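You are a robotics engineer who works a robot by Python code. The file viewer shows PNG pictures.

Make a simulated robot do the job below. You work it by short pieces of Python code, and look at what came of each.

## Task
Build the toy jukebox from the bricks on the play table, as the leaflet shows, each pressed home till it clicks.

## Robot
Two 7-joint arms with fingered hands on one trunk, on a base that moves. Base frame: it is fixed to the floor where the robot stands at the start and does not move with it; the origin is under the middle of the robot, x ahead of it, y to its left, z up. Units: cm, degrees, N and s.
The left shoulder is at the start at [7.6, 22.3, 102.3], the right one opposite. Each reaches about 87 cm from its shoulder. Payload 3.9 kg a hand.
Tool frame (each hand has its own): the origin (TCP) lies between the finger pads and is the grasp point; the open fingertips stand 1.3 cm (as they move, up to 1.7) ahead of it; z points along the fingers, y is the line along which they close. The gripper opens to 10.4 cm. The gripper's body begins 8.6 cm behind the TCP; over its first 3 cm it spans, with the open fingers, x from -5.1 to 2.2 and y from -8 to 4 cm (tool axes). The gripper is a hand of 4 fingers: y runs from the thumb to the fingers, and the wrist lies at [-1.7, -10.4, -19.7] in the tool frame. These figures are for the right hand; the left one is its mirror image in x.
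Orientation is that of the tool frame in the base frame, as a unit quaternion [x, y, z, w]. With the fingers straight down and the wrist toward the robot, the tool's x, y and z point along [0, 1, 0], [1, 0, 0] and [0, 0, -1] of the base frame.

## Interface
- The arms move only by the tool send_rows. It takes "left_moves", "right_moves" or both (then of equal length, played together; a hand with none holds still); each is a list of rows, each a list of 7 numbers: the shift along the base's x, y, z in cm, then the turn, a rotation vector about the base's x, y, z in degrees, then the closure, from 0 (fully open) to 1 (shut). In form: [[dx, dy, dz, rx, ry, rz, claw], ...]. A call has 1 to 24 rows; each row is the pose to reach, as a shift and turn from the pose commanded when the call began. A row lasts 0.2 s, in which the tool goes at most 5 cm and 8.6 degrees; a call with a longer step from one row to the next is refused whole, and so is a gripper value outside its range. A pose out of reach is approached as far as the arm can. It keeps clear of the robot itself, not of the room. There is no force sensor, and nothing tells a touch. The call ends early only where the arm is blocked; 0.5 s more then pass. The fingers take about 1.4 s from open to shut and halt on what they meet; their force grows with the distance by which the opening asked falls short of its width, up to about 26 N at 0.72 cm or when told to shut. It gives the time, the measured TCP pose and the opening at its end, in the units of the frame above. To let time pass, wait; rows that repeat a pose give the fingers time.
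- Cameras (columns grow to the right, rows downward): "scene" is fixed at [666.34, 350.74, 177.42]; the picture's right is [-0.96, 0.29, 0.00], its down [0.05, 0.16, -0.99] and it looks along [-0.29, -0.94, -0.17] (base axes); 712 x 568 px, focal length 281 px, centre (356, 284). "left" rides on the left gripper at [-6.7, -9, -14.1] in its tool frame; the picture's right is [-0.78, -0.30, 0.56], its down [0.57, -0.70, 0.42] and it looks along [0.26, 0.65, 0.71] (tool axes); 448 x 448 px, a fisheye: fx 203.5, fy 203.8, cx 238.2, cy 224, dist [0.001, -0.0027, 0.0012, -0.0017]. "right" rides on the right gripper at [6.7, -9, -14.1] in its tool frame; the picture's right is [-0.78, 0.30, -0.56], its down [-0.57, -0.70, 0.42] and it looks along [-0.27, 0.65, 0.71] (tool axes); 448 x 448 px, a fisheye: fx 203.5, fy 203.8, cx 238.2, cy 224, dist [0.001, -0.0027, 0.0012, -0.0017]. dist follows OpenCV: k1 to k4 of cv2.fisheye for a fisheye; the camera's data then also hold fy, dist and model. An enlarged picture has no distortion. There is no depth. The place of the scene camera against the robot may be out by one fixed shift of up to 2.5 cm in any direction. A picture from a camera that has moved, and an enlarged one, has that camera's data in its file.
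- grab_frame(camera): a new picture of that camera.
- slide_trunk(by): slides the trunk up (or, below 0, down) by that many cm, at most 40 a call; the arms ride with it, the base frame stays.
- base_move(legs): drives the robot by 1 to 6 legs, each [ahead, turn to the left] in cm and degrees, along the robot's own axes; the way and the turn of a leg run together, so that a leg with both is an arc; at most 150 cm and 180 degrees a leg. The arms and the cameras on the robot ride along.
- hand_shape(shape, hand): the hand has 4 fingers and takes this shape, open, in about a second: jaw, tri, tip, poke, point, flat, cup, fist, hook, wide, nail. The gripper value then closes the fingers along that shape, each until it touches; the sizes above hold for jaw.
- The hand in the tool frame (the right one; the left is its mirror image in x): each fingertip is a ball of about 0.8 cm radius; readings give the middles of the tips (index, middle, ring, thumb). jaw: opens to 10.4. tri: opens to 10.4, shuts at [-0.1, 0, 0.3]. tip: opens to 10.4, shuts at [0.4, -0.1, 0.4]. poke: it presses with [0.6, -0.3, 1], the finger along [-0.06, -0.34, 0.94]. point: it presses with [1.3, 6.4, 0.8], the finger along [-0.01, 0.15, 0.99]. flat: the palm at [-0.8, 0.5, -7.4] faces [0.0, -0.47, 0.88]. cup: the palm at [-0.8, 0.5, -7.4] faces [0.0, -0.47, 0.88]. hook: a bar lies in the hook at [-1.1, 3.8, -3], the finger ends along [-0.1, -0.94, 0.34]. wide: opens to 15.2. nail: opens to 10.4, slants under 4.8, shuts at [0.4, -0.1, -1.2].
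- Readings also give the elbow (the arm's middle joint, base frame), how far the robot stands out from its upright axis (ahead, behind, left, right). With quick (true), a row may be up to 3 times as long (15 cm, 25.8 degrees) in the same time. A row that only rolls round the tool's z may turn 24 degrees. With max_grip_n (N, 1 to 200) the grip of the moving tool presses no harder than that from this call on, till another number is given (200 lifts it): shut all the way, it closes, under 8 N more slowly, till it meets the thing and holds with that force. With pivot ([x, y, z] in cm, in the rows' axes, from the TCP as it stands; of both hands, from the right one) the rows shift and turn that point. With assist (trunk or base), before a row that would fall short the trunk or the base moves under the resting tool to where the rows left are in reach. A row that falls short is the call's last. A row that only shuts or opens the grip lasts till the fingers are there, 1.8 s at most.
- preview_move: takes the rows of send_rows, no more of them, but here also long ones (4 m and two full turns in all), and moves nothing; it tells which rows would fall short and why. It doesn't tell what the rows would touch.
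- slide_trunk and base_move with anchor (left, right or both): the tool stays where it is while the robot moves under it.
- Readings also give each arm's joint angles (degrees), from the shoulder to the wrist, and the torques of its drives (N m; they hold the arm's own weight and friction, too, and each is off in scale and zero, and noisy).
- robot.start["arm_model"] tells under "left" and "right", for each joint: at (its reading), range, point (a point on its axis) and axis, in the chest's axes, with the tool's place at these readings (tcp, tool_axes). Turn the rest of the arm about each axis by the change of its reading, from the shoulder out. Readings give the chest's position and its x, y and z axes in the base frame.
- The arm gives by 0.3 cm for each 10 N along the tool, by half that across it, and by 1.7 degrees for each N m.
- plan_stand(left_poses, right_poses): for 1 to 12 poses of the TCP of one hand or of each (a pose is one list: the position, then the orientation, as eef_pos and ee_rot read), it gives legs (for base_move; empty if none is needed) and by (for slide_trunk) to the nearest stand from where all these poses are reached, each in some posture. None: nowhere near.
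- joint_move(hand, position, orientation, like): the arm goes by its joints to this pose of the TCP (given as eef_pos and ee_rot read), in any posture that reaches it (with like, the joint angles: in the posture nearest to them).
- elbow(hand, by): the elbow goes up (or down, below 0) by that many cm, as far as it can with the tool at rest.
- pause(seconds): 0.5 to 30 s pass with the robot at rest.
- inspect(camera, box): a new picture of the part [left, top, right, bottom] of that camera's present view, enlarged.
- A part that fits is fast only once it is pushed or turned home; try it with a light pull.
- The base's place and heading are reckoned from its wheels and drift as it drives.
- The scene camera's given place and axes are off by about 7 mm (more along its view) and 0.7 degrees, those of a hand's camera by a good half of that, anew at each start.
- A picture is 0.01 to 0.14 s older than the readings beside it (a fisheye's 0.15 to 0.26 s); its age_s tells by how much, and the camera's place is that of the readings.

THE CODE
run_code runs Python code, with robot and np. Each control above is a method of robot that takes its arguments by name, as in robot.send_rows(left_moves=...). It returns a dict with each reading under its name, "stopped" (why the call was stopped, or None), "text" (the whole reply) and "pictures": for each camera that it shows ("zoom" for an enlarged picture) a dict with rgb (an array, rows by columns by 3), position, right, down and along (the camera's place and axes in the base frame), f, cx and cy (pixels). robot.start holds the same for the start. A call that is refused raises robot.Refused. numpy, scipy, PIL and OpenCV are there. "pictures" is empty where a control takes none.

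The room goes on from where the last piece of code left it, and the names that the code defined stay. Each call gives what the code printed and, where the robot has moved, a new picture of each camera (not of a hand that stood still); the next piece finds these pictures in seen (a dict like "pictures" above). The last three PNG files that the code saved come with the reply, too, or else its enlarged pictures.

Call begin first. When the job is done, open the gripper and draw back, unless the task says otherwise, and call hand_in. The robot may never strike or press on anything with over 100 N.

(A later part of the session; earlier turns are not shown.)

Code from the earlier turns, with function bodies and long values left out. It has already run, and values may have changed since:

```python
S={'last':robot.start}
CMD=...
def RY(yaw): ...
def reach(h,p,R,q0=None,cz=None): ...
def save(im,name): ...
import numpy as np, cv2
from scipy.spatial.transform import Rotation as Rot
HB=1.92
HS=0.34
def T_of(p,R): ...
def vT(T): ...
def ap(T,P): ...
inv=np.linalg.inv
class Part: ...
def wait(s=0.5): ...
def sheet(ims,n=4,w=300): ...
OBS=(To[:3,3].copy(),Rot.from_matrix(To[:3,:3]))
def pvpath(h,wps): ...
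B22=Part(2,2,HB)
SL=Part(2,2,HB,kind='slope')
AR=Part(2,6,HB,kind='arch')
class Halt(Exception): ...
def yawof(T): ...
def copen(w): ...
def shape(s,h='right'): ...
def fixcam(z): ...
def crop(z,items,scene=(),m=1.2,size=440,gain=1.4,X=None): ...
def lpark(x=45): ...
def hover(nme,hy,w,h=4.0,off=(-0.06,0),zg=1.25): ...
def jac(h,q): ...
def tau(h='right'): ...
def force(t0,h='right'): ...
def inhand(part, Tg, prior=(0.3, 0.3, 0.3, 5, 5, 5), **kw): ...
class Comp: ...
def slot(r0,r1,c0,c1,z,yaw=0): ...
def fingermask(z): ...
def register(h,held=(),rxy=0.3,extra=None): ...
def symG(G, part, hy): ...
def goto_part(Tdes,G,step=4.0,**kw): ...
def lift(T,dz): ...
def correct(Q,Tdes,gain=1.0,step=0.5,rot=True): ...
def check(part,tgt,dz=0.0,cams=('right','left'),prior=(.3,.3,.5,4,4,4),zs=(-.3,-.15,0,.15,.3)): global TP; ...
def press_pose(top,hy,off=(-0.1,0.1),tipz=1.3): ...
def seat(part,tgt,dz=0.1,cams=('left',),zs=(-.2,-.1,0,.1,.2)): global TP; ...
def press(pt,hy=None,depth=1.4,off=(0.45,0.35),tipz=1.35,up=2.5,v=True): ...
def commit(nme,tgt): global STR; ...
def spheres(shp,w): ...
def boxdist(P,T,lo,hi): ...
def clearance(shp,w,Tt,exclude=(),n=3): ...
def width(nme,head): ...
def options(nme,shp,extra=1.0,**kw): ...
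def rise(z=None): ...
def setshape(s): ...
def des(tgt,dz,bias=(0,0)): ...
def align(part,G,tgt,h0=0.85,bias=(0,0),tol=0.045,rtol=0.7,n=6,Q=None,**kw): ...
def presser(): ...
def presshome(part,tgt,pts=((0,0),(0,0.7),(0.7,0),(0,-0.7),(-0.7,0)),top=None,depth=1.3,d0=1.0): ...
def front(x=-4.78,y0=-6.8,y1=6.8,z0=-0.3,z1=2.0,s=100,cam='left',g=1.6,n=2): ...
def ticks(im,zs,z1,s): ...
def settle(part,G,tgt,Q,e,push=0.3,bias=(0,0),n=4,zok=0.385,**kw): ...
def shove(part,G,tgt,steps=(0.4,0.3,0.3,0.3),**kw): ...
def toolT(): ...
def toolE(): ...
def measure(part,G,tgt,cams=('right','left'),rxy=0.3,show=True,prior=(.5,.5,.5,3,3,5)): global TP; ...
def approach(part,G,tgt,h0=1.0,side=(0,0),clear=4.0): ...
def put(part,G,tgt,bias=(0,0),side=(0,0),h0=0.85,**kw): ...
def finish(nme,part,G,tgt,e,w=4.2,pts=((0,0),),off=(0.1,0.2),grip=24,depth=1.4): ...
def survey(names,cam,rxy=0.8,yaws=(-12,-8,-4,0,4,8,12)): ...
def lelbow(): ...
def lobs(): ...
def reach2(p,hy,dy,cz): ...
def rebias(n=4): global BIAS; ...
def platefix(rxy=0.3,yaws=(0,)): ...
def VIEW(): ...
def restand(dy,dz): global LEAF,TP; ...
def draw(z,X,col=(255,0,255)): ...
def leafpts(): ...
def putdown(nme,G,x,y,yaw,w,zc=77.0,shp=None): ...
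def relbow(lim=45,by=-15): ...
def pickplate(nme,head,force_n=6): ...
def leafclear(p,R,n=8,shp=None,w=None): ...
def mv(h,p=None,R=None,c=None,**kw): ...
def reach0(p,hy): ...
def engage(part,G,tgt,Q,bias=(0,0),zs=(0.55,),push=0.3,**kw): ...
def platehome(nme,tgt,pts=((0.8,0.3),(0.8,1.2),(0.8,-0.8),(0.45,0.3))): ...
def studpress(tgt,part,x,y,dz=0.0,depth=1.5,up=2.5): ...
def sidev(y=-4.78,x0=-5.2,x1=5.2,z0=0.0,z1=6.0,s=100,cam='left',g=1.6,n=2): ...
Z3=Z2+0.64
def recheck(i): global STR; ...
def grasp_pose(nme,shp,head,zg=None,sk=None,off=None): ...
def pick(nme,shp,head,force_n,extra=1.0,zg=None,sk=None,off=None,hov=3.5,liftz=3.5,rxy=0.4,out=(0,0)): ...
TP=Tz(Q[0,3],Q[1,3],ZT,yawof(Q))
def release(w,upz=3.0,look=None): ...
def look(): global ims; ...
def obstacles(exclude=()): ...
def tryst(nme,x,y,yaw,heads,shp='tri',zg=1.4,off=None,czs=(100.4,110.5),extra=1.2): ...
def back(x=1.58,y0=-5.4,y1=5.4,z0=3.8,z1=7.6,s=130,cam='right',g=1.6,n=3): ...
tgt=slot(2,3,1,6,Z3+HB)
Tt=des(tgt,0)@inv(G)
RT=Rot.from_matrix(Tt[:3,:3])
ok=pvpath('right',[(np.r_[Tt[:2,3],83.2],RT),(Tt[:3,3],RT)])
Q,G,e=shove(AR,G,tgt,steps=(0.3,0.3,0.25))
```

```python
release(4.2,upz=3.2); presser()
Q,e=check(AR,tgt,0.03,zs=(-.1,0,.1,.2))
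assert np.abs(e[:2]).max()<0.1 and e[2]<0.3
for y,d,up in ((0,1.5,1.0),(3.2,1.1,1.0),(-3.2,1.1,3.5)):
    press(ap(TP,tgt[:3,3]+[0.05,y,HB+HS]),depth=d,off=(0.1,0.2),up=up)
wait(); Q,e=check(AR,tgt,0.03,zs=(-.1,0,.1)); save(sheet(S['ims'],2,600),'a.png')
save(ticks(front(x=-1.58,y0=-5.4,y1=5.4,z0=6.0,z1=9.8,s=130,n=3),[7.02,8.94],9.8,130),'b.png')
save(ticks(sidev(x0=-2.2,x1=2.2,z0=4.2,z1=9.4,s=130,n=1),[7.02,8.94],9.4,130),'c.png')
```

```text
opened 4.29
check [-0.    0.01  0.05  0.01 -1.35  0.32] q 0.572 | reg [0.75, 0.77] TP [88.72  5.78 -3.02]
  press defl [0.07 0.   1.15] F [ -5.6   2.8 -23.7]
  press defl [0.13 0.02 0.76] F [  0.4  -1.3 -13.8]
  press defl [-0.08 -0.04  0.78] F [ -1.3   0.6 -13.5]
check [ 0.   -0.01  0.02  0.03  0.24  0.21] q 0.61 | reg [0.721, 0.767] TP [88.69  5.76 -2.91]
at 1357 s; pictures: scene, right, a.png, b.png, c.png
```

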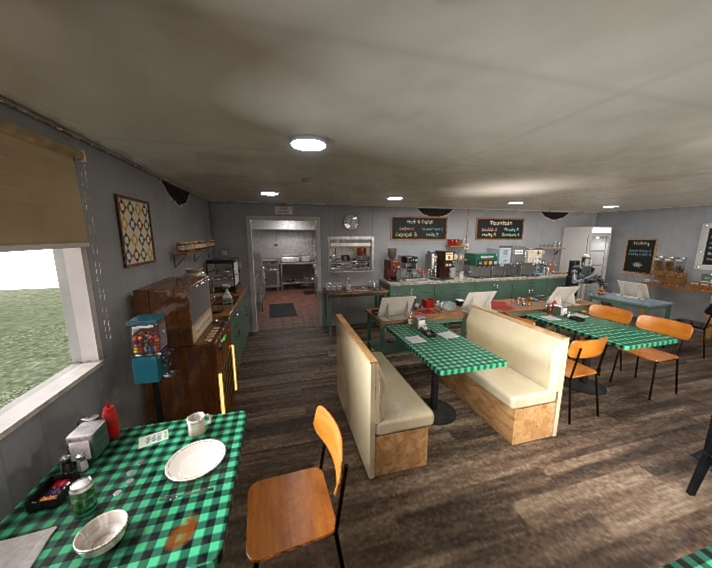

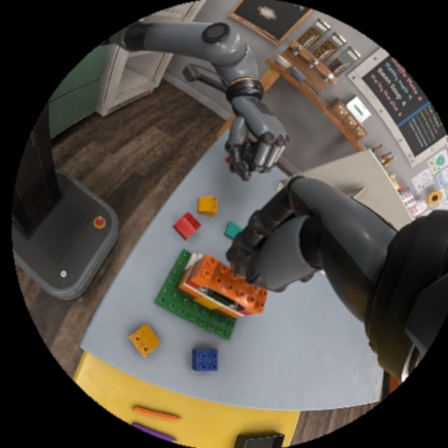

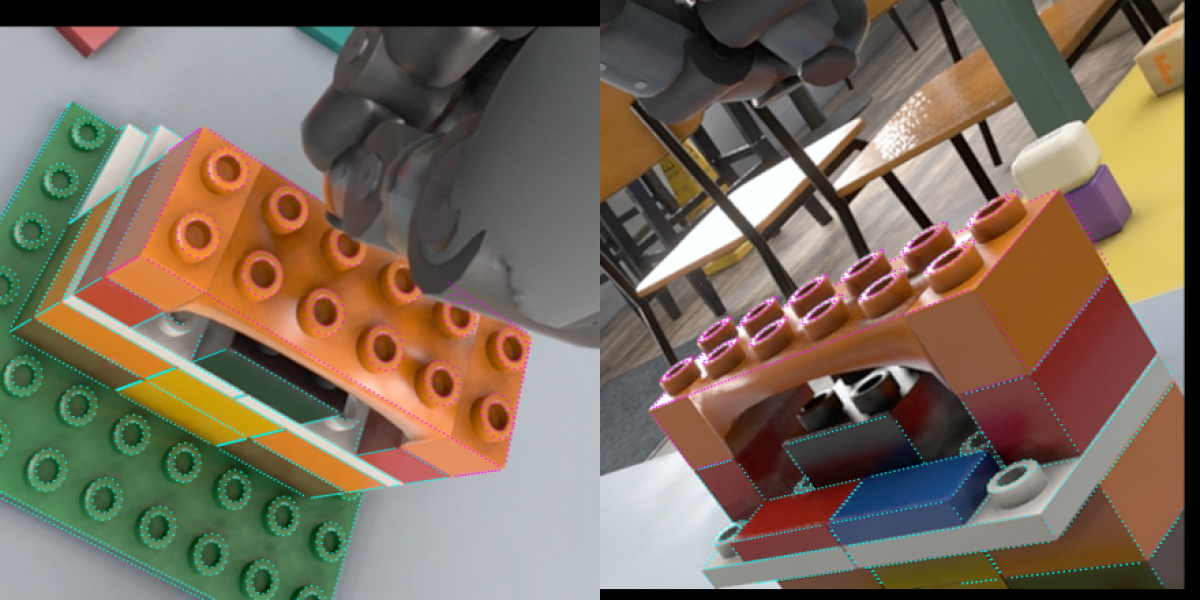

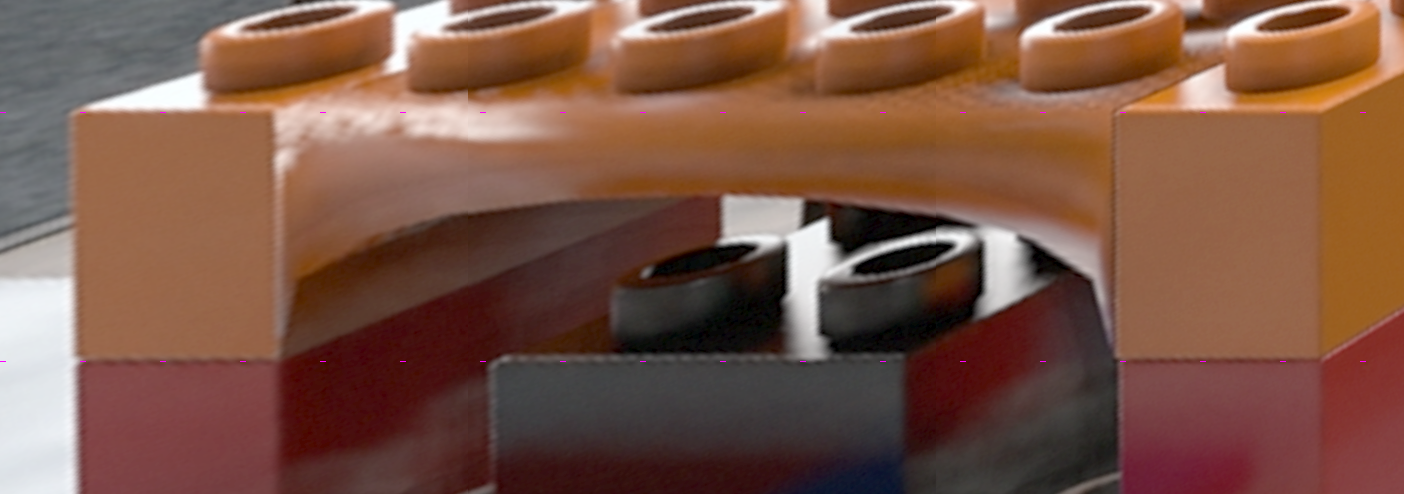

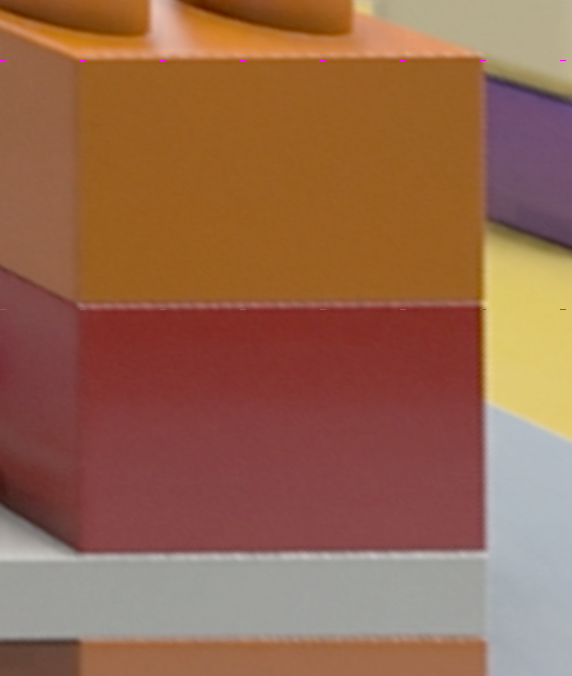

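```python
commit('arch',tgt)
Tt,hy,head=grasp_pose('s2','tri',240,1.4,None,(-0.3,0)); print(clearance('tri',4.4,Tt,['s2'],n=4),clearance('tri',4.4,lift(Tt,3.5),['s2'],n=2),clearance('tri',4.4,lift(Tt,7),['s2'],n=2))
rise(83); print(CMD['right']['p'],S['last']['right_joint angles'])
pvpath('right',[(np.r_[Tt[:2,3],82],RY(185)),(np.r_[Tt[:2,3],77],RY(200)),(np.r_[Tt[:2,3],75],RY(hy)),(Tt[:3,3],RY(hy))])
for z_,h_ in ((82,185),(77,200),(75,240),(71.5,240),(82,240)):
    q,er,_=reach('right',np.r_[Tt[:2,3],z_],RY(h_)); print(z_,h_,q.round(),round(er,1),clearance('tri',4.4,T_of(np.r_[Tt[:2,3],z_],RY(h_)),['s2'],n=1))
```

```text
[('B0', 2.48), ('B0s', 2.88), ('B17', 3.86), ('blue', 3.99)] [('B17', 4.17), ('B0s', 4.25)] [('B17', 5.21), ('B17s', 5.34)]
[88.766  2.748 84.293] [23.8, 35.3, -25.2, 125.4, 70.6, -89.4, -28.1]
['every row is in reach']
82 185 [ 11.  43. -12. 128.  82. -94. -47.] 0.0 [('B17', 5.14)]
77 200 [ 14.  43. -19. 119.  84. -96. -63.] 0.0 [('B17', 3.49)]
75 240 [  27.   39.  -31.  108.   88. -112.  -94.] 0.0 [('B17', 4.17)]
71.5 240 [  26.   39.  -34.  104.   85. -109.  -98.] 0.0 [('B0', 2.48)]
82 240 [  34.   47.  -30.  113.  101. -112.  -87.] 0.0 [('B17', 6.51)]
at 1357 s; pictures: scene
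```

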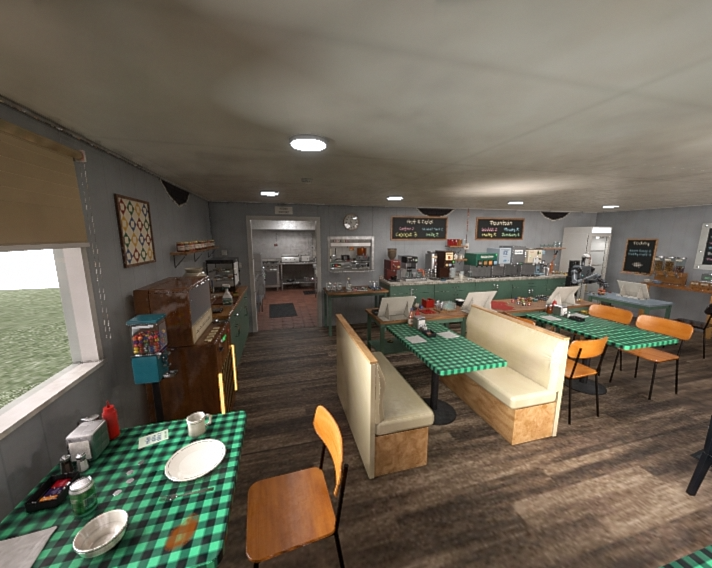

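```python
mv('right',np.r_[Tt[:2,3],83.5],RY(185),c=copen(4.4),step=2.5,max_grip_n=200)
mv('right',np.r_[Tt[:2,3],78],RY(205),step=1.5,astep=5); mv('right',np.r_[Tt[:2,3],76],RY(hy),step=1.5,astep=5); wait()
survey(['s2'],'right',rxy=0.8)
SAFE=75
G=pick('s2','tri',240,8,extra=1.2,zg=1.4,off=(-0.3,0))
SAFE=84
print(S['last']['right_fingertips'],S['last']['right_joint angles'])
```

```text
s2 [  98.2    -0.2  -119.96] {'n': 205, 'med': 0.41, 'inl': 0.8, 'q': 0.555}
clear [('B0', 2.39), ('B0s', 2.79), ('B17', 3.77)]
s2 [  98.27   -0.16 -120.07] {'n': 198, 'med': 0.47, 'inl': 0.8, 'q': 0.511} [35.1, 49.8, -42.8, 107.7, 97.7, -100.7, -94.1] 4.21
 low fix [-0.01 -0.04  0.02] 0.499
 shut 2.56
 held 2.5 G [-0.32 -0.01  1.36] tilt [0.3 0.3] yaw -119.1 {'n': 176, 'med': 0.17, 'inl': 0.87, 'q': 0.6}
[[0.9, 2.13, 0.37], [-1.17, 2.05, 0.35], [-3.02, -0.46, -6.39], [0.0, -2.34, 0.28]] [34.9, 49.8, -42.6, 107.9, 97.6, -100.8, -94.0]
at 1370 s; pictures: scene, right, a.png
```

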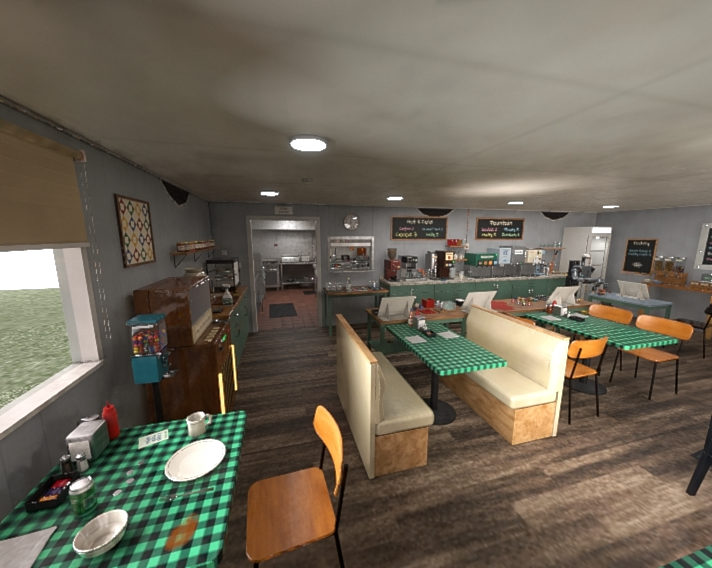

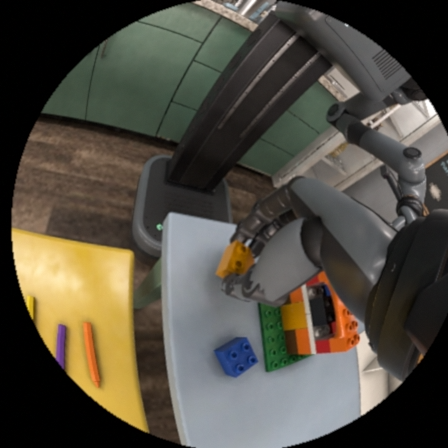

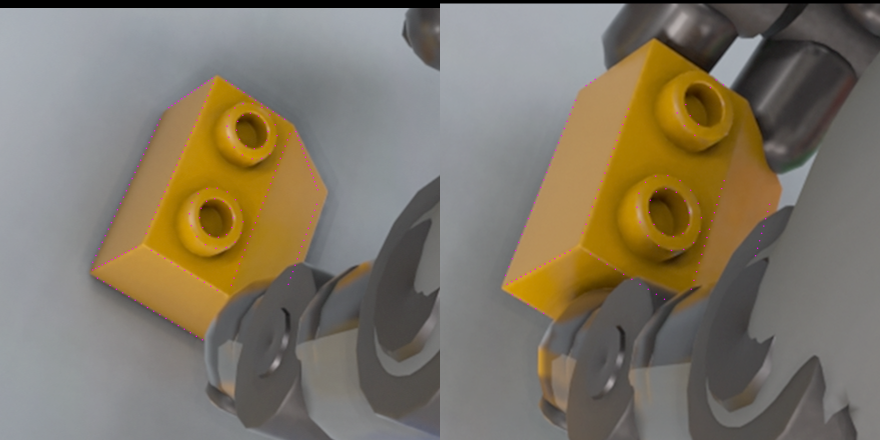

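```python
Z5=Z3+2*HB; tgt=slot(2,3,1,2,Z5,yaw=180)
Tt=des(tgt,0)@inv(G); RT=Rot.from_matrix(Tt[:3,:3]); print(Tt[:3,3].round(1),np.degrees(np.arctan2(Tt[1,1],Tt[0,1])),clearance('tri',4.2,Tt,['s2'],n=4))
mv('right',np.r_[CMD['right']['p'][:2],78],RY(205),step=1.2,astep=5); mv('right',np.r_[CMD['right']['p'][:2],84.5],RY(182),step=1.5,astep=5)
ok=pvpath('right',[(np.r_[Tt[:2,3],84.5],RT),(Tt[:3,3],RT)]); assert ok
mv('right',np.r_[Tt[:2,3],84.5],RT,step=2); relbow(lim=42); print(S['last']['right_joint angles'])
G=approach(SL,G,tgt); Q,G,e=align(SL,G,tgt,h0=0.8); save(sheet(S['ims'],2,500),'a.png'); print(S['last']['right_joint angles'])
```

```text
[88.8  8.6 80.4] 175.944804485436 [('B17', 0.78), ('B17s', 0.85), ('B14s', 2.09), ('B16s', 2.23)]
['every row is in reach']
[25.7, 3.9, -9.1, 109.6, 48.2, -110.6, -44.7]
err [-0.18 -0.09  1.28 -1.75  0.04  0.44] q 0.616 | reg [0.753, 0.738] TP [88.61  5.7  -2.93] G [-0.34 -0.1   1.2 ] op 2.55
err [-0.04  0.    0.84  0.26  0.65 -0.24] q 0.627 | reg [0.748, 0.74] TP [88.61  5.78 -3.01] G [-0.34 -0.14  1.2 ] op 2.55
[25.0, 13.4, -15.9, 107.4, 56.0, -101.4, -41.3]
at 1380 s; pictures: scene, right, a.png
```

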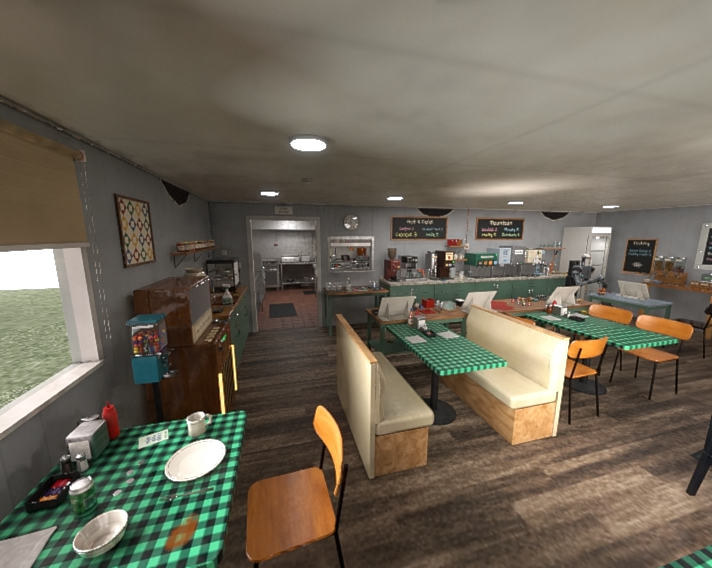

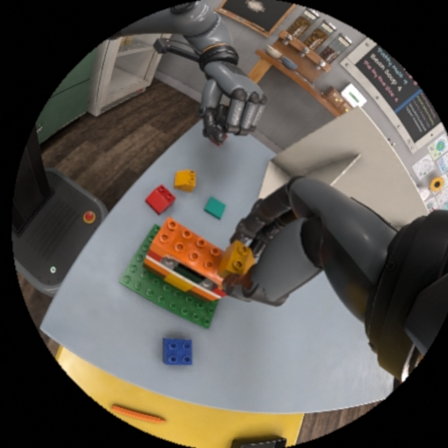

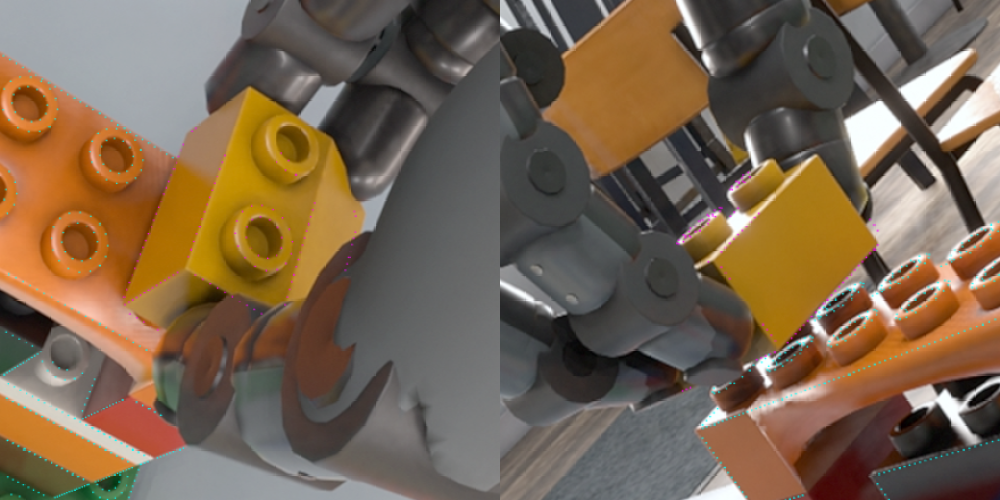

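```python
Q,G,e=engage(SL,G,tgt,Q,push=0.25); Q,G,e=settle(SL,G,tgt,Q,e,push=0.25,n=3); print(e.round(2),S['last']['right_elbow'])
```

```text
err [ 0.08 -0.01  0.5   0.17 -1.06  0.49] q 0.622 | reg [0.752, 0.74] TP [88.62  5.8  -3.02] G [-0.34 -0.02  1.23] op 2.65
err [-0.06  0.05  0.63  0.47 -0.24 -0.81] q 0.643 | reg [0.75, 0.748] TP [88.59  5.67 -3.02] G [-0.29 -0.06  1.2 ] op 2.69
err [-0.06 -0.03  0.43 -0.52 -0.89  0.41] q 0.611 | reg [0.75, 0.748] TP [88.63  5.58 -3.13] G [-0.36 -0.09  1.14] op 2.66
F [-0.3  1.4 -5.6] defl [0.08 0.08 0.42]
err [-0.06 -0.01  0.55  0.59 -0.94  1.21] q 0.637 | reg [0.751, 0.745] TP [88.56  5.75 -2.98] G [-0.36 -0.06  1.2 ] op 2.66
err [-0.01  0.11  0.51  1.76  0.23 -1.51] q 0.636 | reg [0.743, 0.749] TP [88.69  5.74 -3.01] G [-0.27 -0.08  1.24] op 2.58
err [ 0.06 -0.02  0.34 -0.54 -0.13  0.  ] q 0.63 | reg [0.746, 0.75] TP [88.64  5.67 -3.42] G [-0.33 -0.07  1.17] op 2.59
F [-1.   0.4 -5. ]
err [ 0.06 -0.03  0.35 -0.53 -0.36  0.14] q 0.638 | reg [0.745, 0.751] TP [88.64  5.69 -3.42] G [-0.36 -0.08  1.19] op 2.63
err [ 0.06 -0.02  0.35 -0.47 -0.5   0.19] q 0.624 | reg [0.745, 0.749] TP [88.7   5.7  -3.47] G [-0.35 -0.05  1.2 ] op 2.63
err [ 0.06 -0.02  0.35 -0.43 -0.43  0.2 ] q 0.616 | reg [0.752, 0.749] TP [88.71  5.69 -3.47] G [-0.35 -0.07  1.15] op 2.64
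F [-0.4 -0.5 -3.8]
err [ 0.06 -0.02  0.34 -0.36 -0.51  0.21] q 0.65 | reg [0.751, 0.745] TP [88.71  5.7  -3.48] G [-0.35 -0.06  1.21] op 2.6
err [ 0.07 -0.02  0.35 -0.11 -0.76  0.31] q 0.619 | reg [0.747, 0.747] TP [88.71  5.67 -3.6 ] G [-0.34 -0.05  1.2 ] op 2.6
err [ 0.06 -0.03  0.35 -0.31 -0.54  0.24] q 0.623 | reg [0.748, 0.752] TP [88.7   5.66 -3.63] G [-0.35 -0.07  1.16] op 2.6
F [ 0.1  0.6 -4.7]
[ 0.06 -0.03  0.35 -0.31 -0.54  0.24] [109.73, -20.48, 85.84]
at 1393 s; pictures: scene, right, a.png
```

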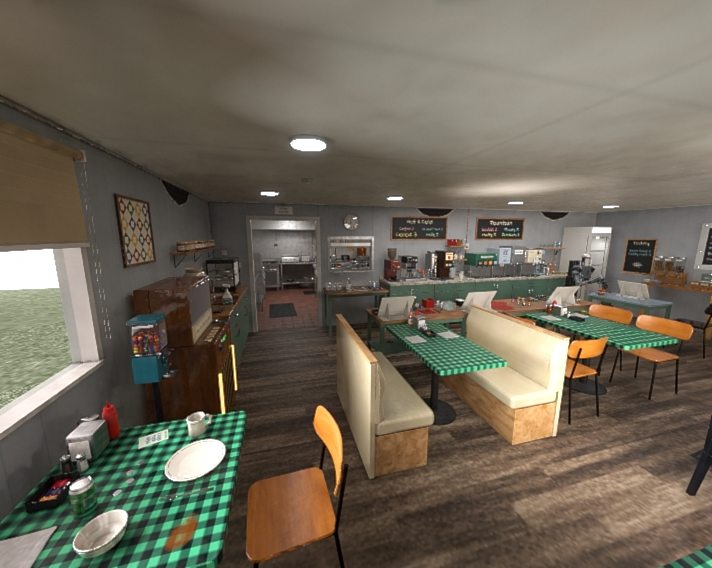

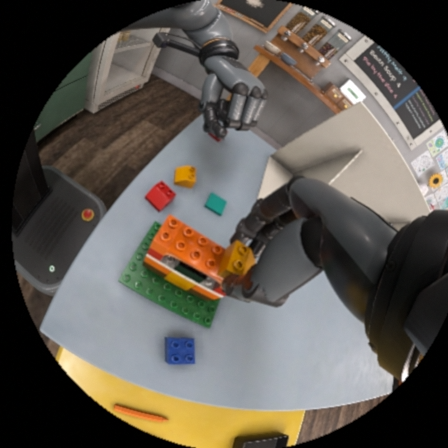

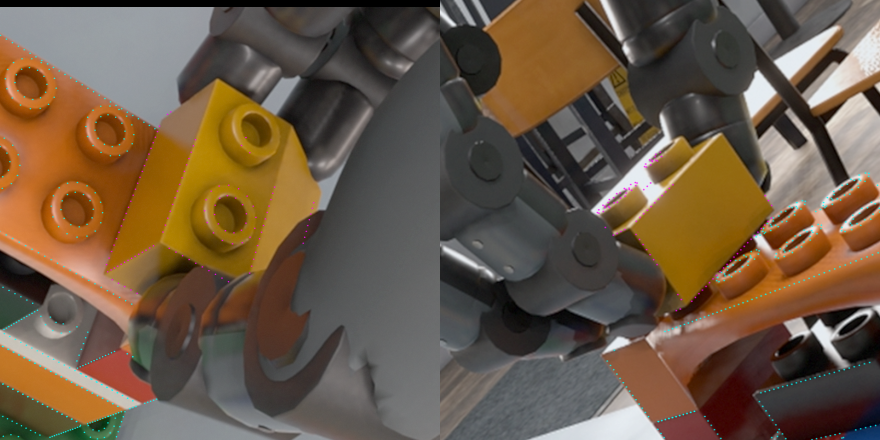

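```python
mv('right',c=1.0,max_grip_n=18)
Q,G,e=shove(SL,G,tgt,steps=(0.3,0.3,0.25))
```

```text
err [ 0.05 -0.02  0.33 -1.38 -0.8  -0.05] q 0.626 | reg [0.75, 0.751] TP [88.73  5.64 -3.62] G [-0.34 -0.08  1.09] op 2.52
   F [-0.4 -0.2 -4.2] defl [-0.01  0.03  0.31]
err [ 0.05 -0.03  0.25 -3.21 -0.72 -0.16] q 0.619 | reg [0.748, 0.754] TP [88.7   5.62 -3.6 ] G [-0.37 -0.09  1.06] op 2.56
   F [-0.8 -0.2 -7.5] defl [0.03 0.04 0.48]
err [ 0.02 -0.02  0.05 -1.67 -0.08 -0.4 ] q 0.592 | reg [0.746, 0.758] TP [88.64  5.55 -3.64] G [-0.35 -0.13  1.05] op 2.56
   F [-0.7 -1.1 -9.1] defl [0.05 0.19 0.58]
at 1397 s; pictures: scene, right, a.png
```

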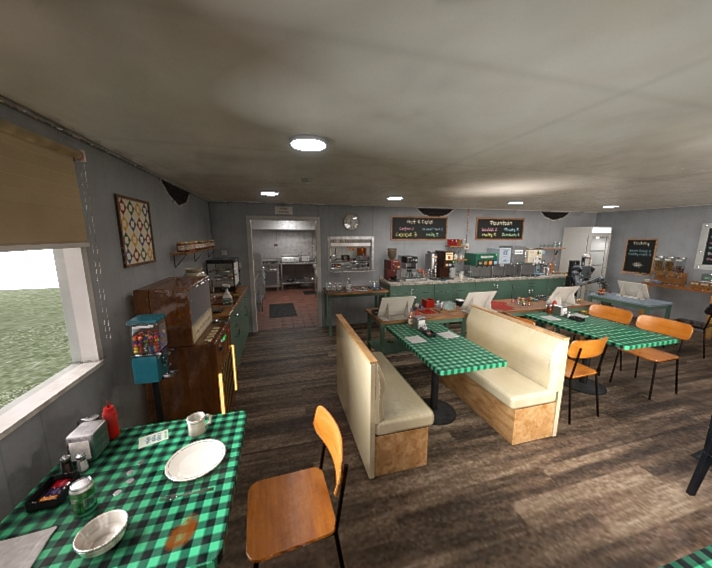

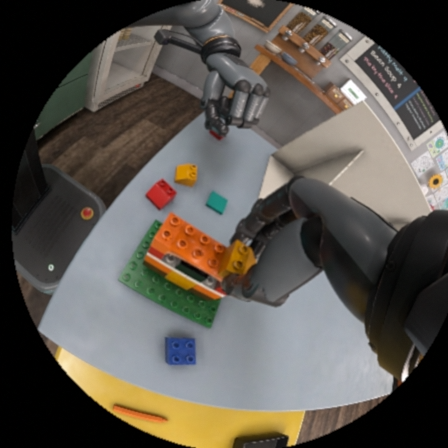

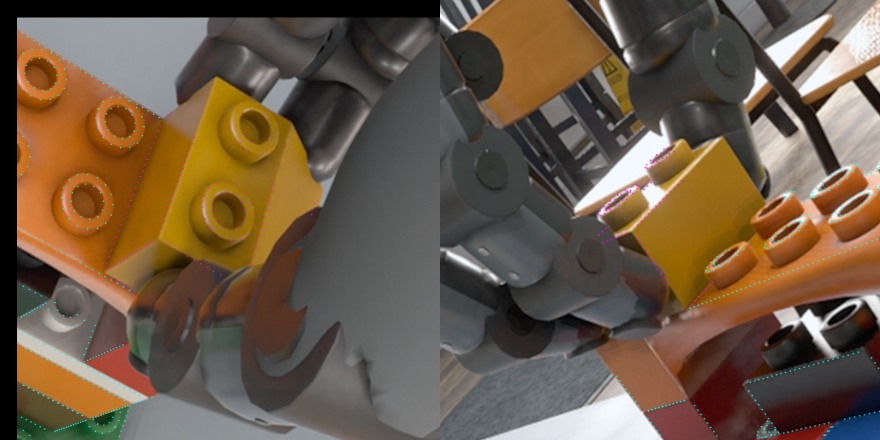

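```python
Q,G,e=shove(SL,G,tgt,steps=(0.3,))
release(4.3,upz=3.8); presser(); print(S['last']['right_fingertips'])
Q,e=check(SL,tgt,0.03,zs=(-.1,0,.1,.2)); save(sheet(S['ims'],2,500),'a.png')
save(ticks(front(x=-1.58,y0=0.8,y1=5.4,z0=8.0,z1=11.6,s=160,n=1),[8.94,10.86],11.6,160),'b.png')
```

```text
err [ 0.04 -0.02  0.04 -0.99 -0.33 -0.12] q 0.598 | reg [0.749, 0.755] TP [88.64  5.54 -3.65] G [-0.35 -0.12  1.03] op 2.57
   F [-1.2 -1.8 -2.6] defl [0.04 0.19 0.84]
 opened 4.48
[[0.72, 0.37, 0.36], [-1.07, 0.07, 0.27], [-3.02, -0.73, -6.01], [-0.13, -0.24, 0.12]]
check [ 0.03 -0.08  0.06 -1.53  0.48  0.09] q 0.555 | reg [0.723, 0.757] TP [88.71  5.69 -3.7 ]
at 1406 s; pictures: scene, right, a.png, b.png
```

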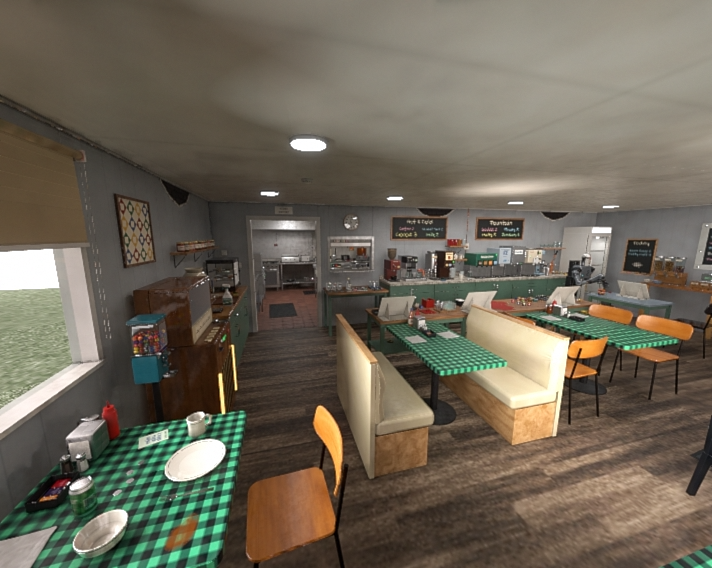

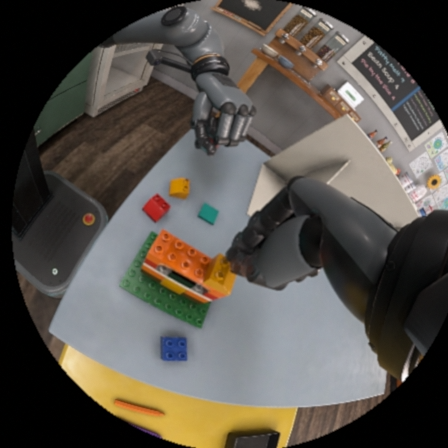

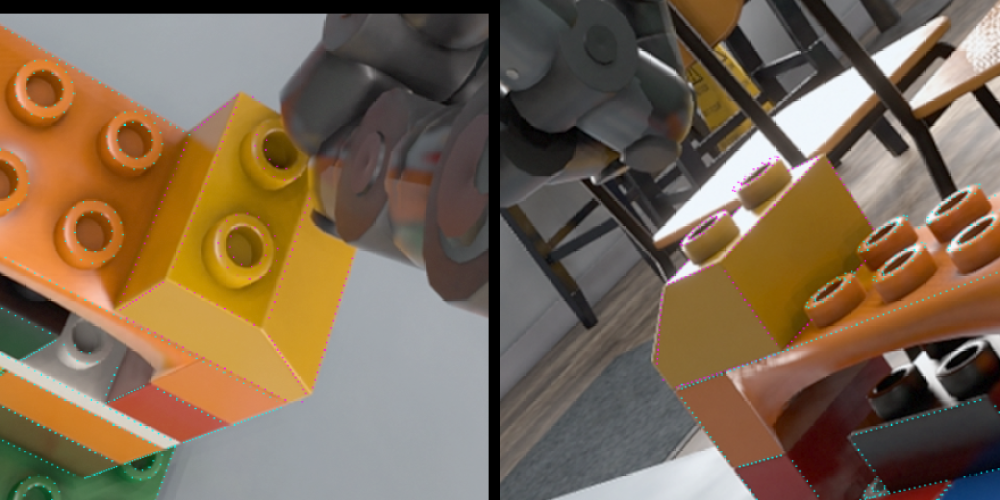

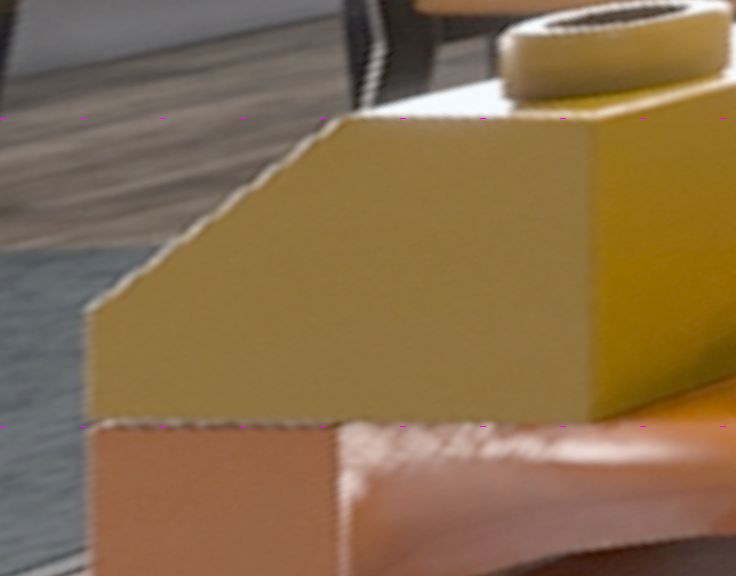

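```python
print([k for k in vars(Part) if not k.startswith('__')],list(vars(SL)))
P=SL.P.copy(); D=SL.D.copy(); b=SL.b; lo0,lo1=0.45,0.70
m=(P[:,1]<-1e-6)&(P[:,2]>1e-6)
h0=HB+(lo0-HB)*(-P[:,1]/b); h1=HB+(lo1-HB)*(-P[:,1]/b)
P[m,2]*=(h1/h0)[m]
sl=m&(np.abs(D[:,1])>0.3)&(np.abs(D[:,2])>0.3); v=np.array([0,b,HB-lo1]); v/=np.linalg.norm(v); D[sl]=np.sign(D[sl,1])[:,None]*v
print(m.sum(),sl.sum(),np.unique(P[P[:,1]<-1.57][:,2].round(2)))
SL.P=P; SL.D=D
Q,e=check(SL,tgt,0.03,zs=(-.1,0,.1,.2))
tip=np.array(S['last']['right_fingertips'][0])
press(ap(TP,tgt[:3,3]+[0,0.12,HB]),depth=1.4,off=(tip[0],tip[1]+0.1),up=3.5)
wait(); Q,e=check(SL,tgt,0.03,zs=(-.1,0,.1)); save(sheet(S['ims'],2,500),'a.png')
save(ticks(front(x=-1.58,y0=0.8,y1=5.4,z0=8.0,z1=11.6,s=160,n=1),[8.94,10.86],11.6,160),'b.png')
```

```text
[] ['nx', 'ny', 'h', 'kind', 'a', 'b', 'solids', 'studs', 'P', 'D', 'K']
56 30 [0.   0.35 0.7 ]
check [ 0.01  0.    0.02 -0.33  0.27  0.02] q 0.602 | reg [0.734, 0.757] TP [88.71  5.69 -3.71]
  press defl [-0.07  0.09  1.27] F [ -1.    3.  -22.6]
check [0.   0.01 0.02 0.2  0.25 0.11] q 0.608 | reg [0.747, 0.753] TP [88.64  5.65 -3.53]
at 1412 s; pictures: scene, right, a.png, b.png
```

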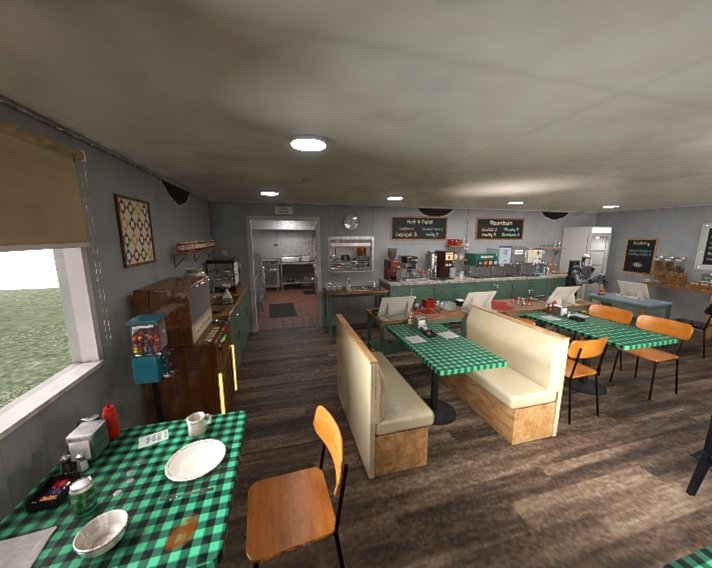

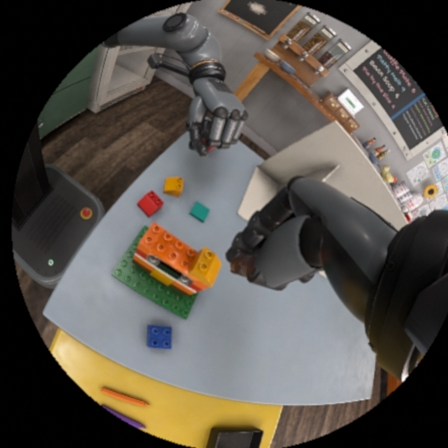

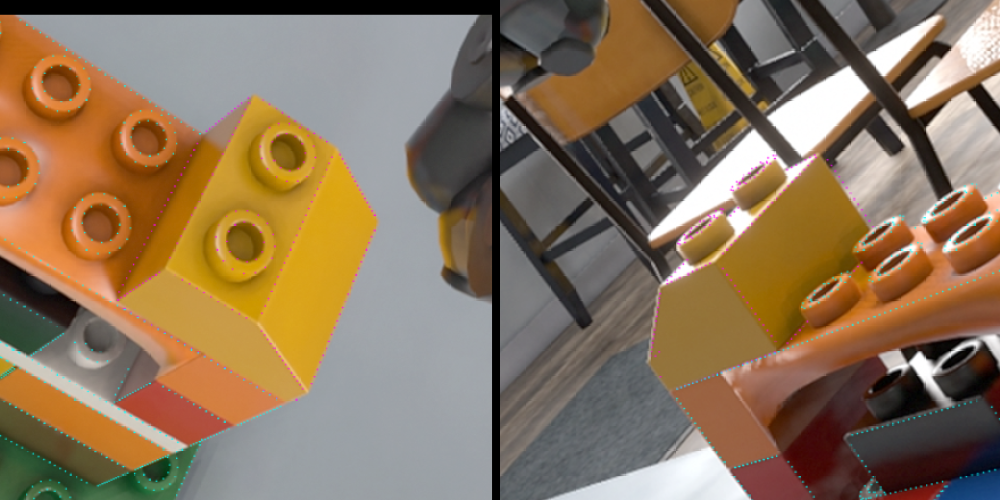

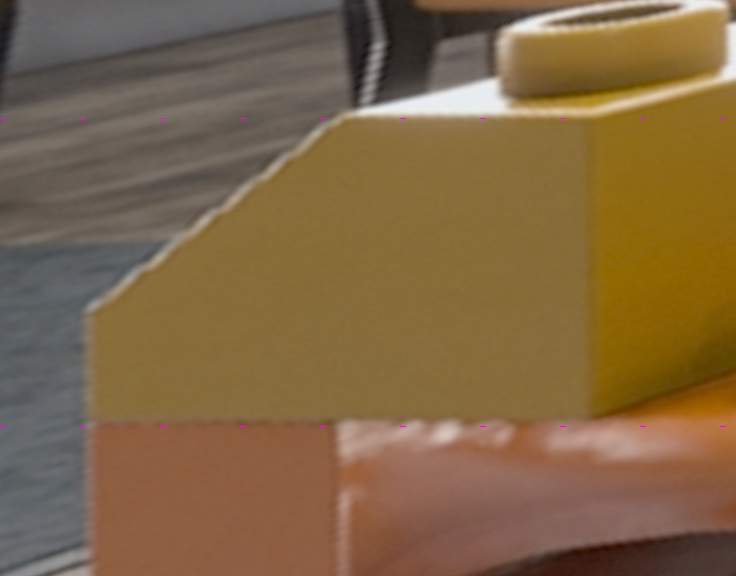

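```python
commit('s2',tgt); SAFE=85.5
lelbow(); mv('left',[48,2,80],OBS[1]); lelbow(); mv('left',[28,2,80],OBS[1]); lelbow()
rise(); 
Tt,hy,head=grasp_pose('red','tri',170,1.8,None,(-0.22,0))
ok=pvpath('right',[([78,2,85],RY(175)),(np.r_[Tt[:2,3],80],RY(hy)),(Tt[:3,3],RY(hy))])
q,er,pts=reach('right',Tt[:3,3],RY(hy)); print(q.round(),pts.round(1))
print(S['last']['left_eef_pos'],S['last']['left_elbow'])
```

```text
['every row is in reach']
[ 31. -11. -54.  81.  28. -68. -14.] [[ 97.6 -35.3 110.5]
 [104.5 -34.4 110.7]
 [102.6 -30.5 103.3]
 [ 95.6 -20.3  86.9]
 [ 85.8 -14.8  86.8]
 [ 67.5   0.   91.5]
 [ 64.3   0.6  87.1]]
[28.01, 2.07, 79.91] [44.1, -31.34, 86.04]
at 1417 s; pictures: scene, left
```

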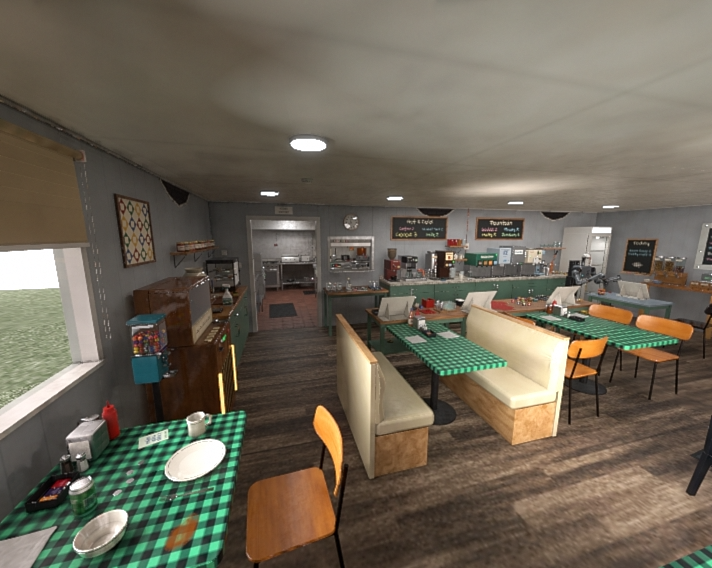

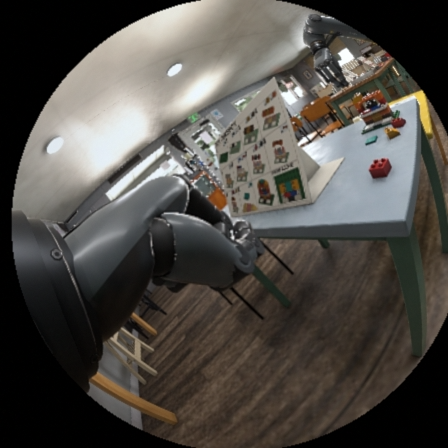

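```python
mv('right',[76,1,85.5],RY(175),c=copen(4.4),step=2.5,max_grip_n=200)
mv('right',np.r_[Tt[:2,3],78],RY(hy),step=2.5); wait()
survey(['red'],'right',rxy=0.8)
SAFE=77
G=pick('red','tri',170,10,extra=1.2,zg=1.75,off=(-0.25,0))
SAFE=85.5
print(S['last']['right_fingertips'],S['last']['right_joint angles'])
```

```text
red [ 56.74   0.37 -10.66] {'n': 279, 'med': 0.31, 'inl': 0.87, 'q': 0.672}
clear [('leaf', 9.37), ('s1', 10.28), ('s1s', 10.61)]
red [ 56.88   0.38 -10.72] {'n': 234, 'med': 0.39, 'inl': 0.86, 'q': 0.608} [49.9, 2.2, -67.5, 87.5, 44.5, -60.9, 4.4] 4.4
 low fix [-0.18  0.08 -0.06] 0.589
 shut 2.51
 held 2.52 G [-0.34 -0.04  1.74] tilt [ 0.7 -1. ] yaw -8.8 {'n': 173, 'med': 0.09, 'inl': 0.88, 'q': 0.551}
[[0.77, 1.89, 0.5], [-1.05, 2.11, 0.41], [-3.07, -0.52, -6.4], [-0.16, -2.26, 0.28]] [49.6, 2.1, -67.4, 87.3, 44.1, -60.9, 4.6]
at 1430 s; pictures: scene, right, a.png
```

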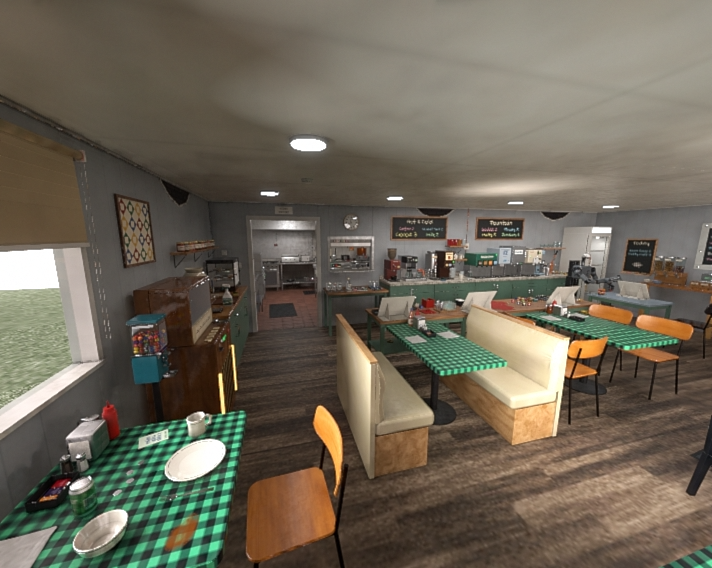

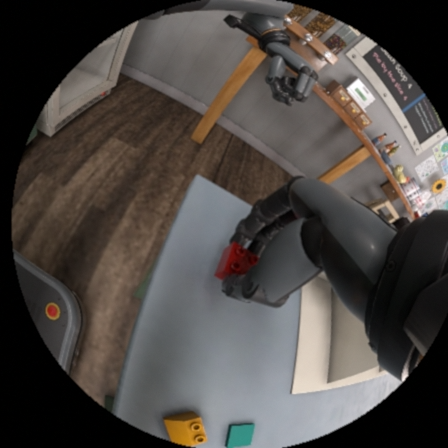

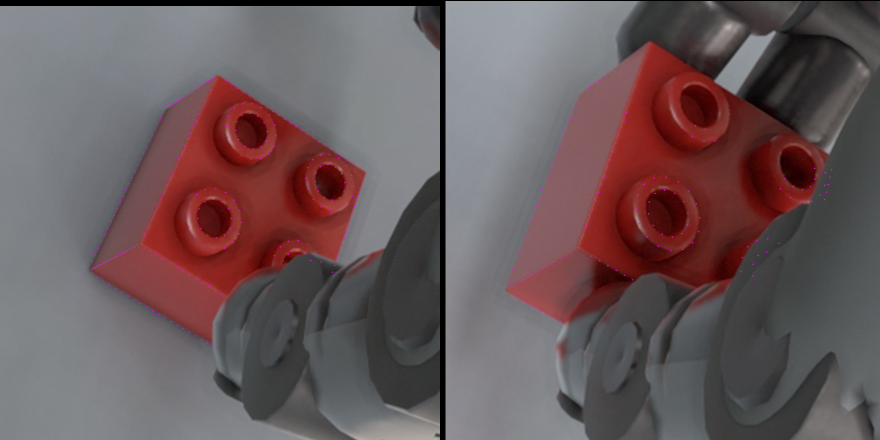

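```python
G=symG(G,B22,178); tgt=slot(2,3,3,4,Z5)
Tt=des(tgt,0)@inv(G); RT=Rot.from_matrix(Tt[:3,:3]); print(Tt[:3,3].round(1),np.degrees(np.arctan2(Tt[1,1],Tt[0,1])),clearance('tri',4.2,Tt,['red'],n=4))
mv('right',[66,0,82],step=2); mv('right',[76,1,85.5],RY(175),step=2.5); relbow(lim=42)
ok=pvpath('right',[(np.r_[Tt[:2,3],85.5],RT),(Tt[:3,3],RT)]); assert ok
G=approach(B22,G,tgt,side=(0,-0.3)); Q,G,e=align(B22,G,tgt,h0=0.85,bias=(-0.01,-0.06)); save(sheet(S['ims'],2,500),'a.png'); print(S['last']['right_joint angles'])
```

```text
[88.6  5.3 80.7] 174.38885765307626 [('B18', 0.61), ('B17s', 0.99), ('B17', 1.02), ('B18s', 1.05)]
['every row is in reach']
err [ 0.2  -0.31  2.61  0.61  1.91 -1.06] q 0.534 | reg [0.728, 0.743] TP [88.66  5.7  -3.67] G [-0.28 -0.15  1.62] op 2.31
err [-0.05 -0.3   1.2   0.49 -0.03 -0.05] q 0.588 | reg [0.723, 0.75] TP [88.71  5.65 -3.56] G [-0.29 -0.15  1.61] op 2.45
err [-0.04 -0.11  0.92 -0.16 -0.33  0.84] q 0.567 | reg [0.73, 0.751] TP [88.72  5.68 -3.51] G [-0.31 -0.14  1.59] op 2.46
err [-0.04 -0.04  0.81  0.02 -0.68 -0.01] q 0.59 | reg [0.726, 0.746] TP [88.66  5.66 -3.54] G [-0.31 -0.15  1.58] op 2.46
[34.4, 47.1, -38.6, 118.3, 78.7, -73.7, -25.7]
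at 1445 s; pictures: scene, right, left, a.png
```

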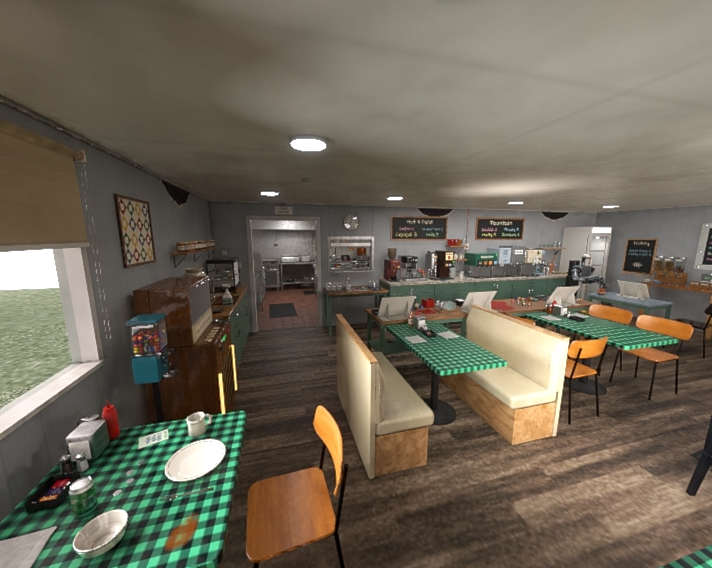

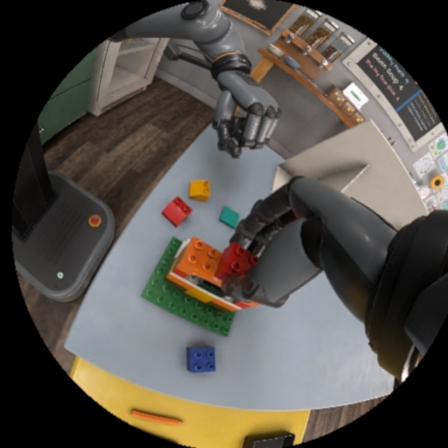

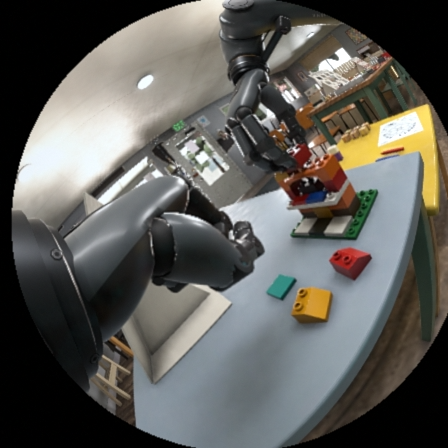

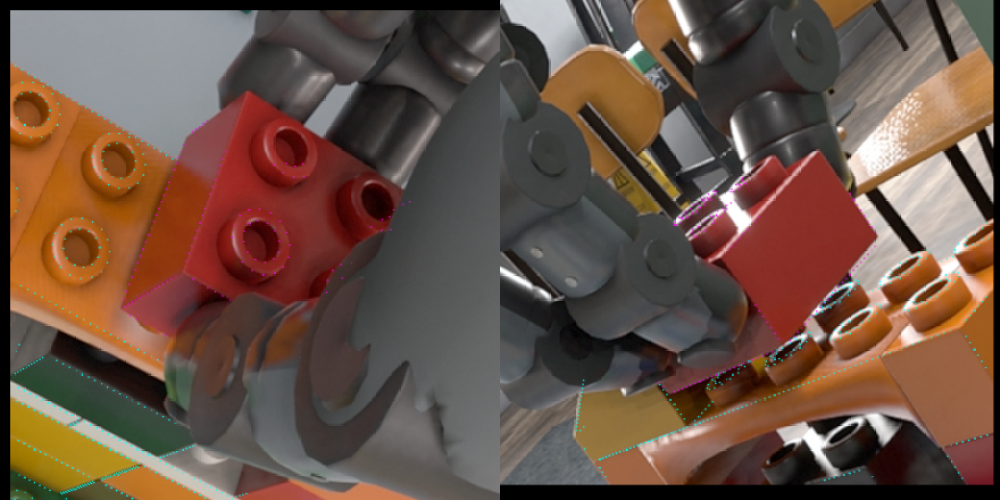

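```python
Q,G,e=engage(B22,G,tgt,Q,bias=(0,-0.03),push=0.25); Q,G,e=settle(B22,G,tgt,Q,e,push=0.25,bias=(0,-0.01),n=2); print(e.round(2))
```

```text
err [ 0.04 -0.03  0.61 -0.05 -0.46  0.02] q 0.606 | reg [0.728, 0.75] TP [88.64  5.66 -3.51] G [-0.31 -0.15  1.57] op 2.46
err [ 0.01 -0.08  0.42  1.08  1.38 -1.38] q 0.5 | reg [0.734, 0.753] TP [88.68  5.67 -3.55] G [-0.27 -0.15  1.52] op 2.42
F [-1.7  1.5 -5.4] defl [ 0.05 -0.    0.29]
err [-0.05  0.02  0.42 -1.16  1.35  0.33] q 0.582 | reg [0.728, 0.75] TP [88.72  5.59 -3.39] G [-0.3  -0.14  1.6 ] op 2.41
err [ 0.05 -0.01  0.49 -1.16  0.21  0.5 ] q 0.552 | reg [0.732, 0.752] TP [88.73  5.6  -3.37] G [-0.29 -0.15  1.54] op 2.62
err [-0.01 -0.13  0.41 -0.22  1.54 -1.3 ] q 0.462 | reg [0.733, 0.752] TP [88.75  5.62 -3.4 ] G [-0.24 -0.15  1.48] op 2.61
F [ 0.4 -0.7 -5.8]
err [ 0.06 -0.12  0.42 -0.09  0.62 -2.2 ] q 0.534 | reg [0.73, 0.76] TP [88.74  5.63 -3.4 ] G [-0.26 -0.2   1.5 ] op 2.61
err [-0.05  0.02  0.35 -0.22  0.13  0.49] q 0.568 | reg [0.726, 0.749] TP [88.86  5.6  -3.24] G [-0.27 -0.17  1.52] op 2.56
err [-0.02 -0.01  0.33 -0.49 -0.35 -1.05] q 0.511 | reg [0.732, 0.753] TP [88.77  5.63 -3.17] G [-0.24 -0.22  1.48] op 2.6
F [-2.8  1.8 -2.1]
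[-0.02 -0.01  0.33 -0.49 -0.35 -1.05]
at 1454 s; pictures: scene, right, a.png
```

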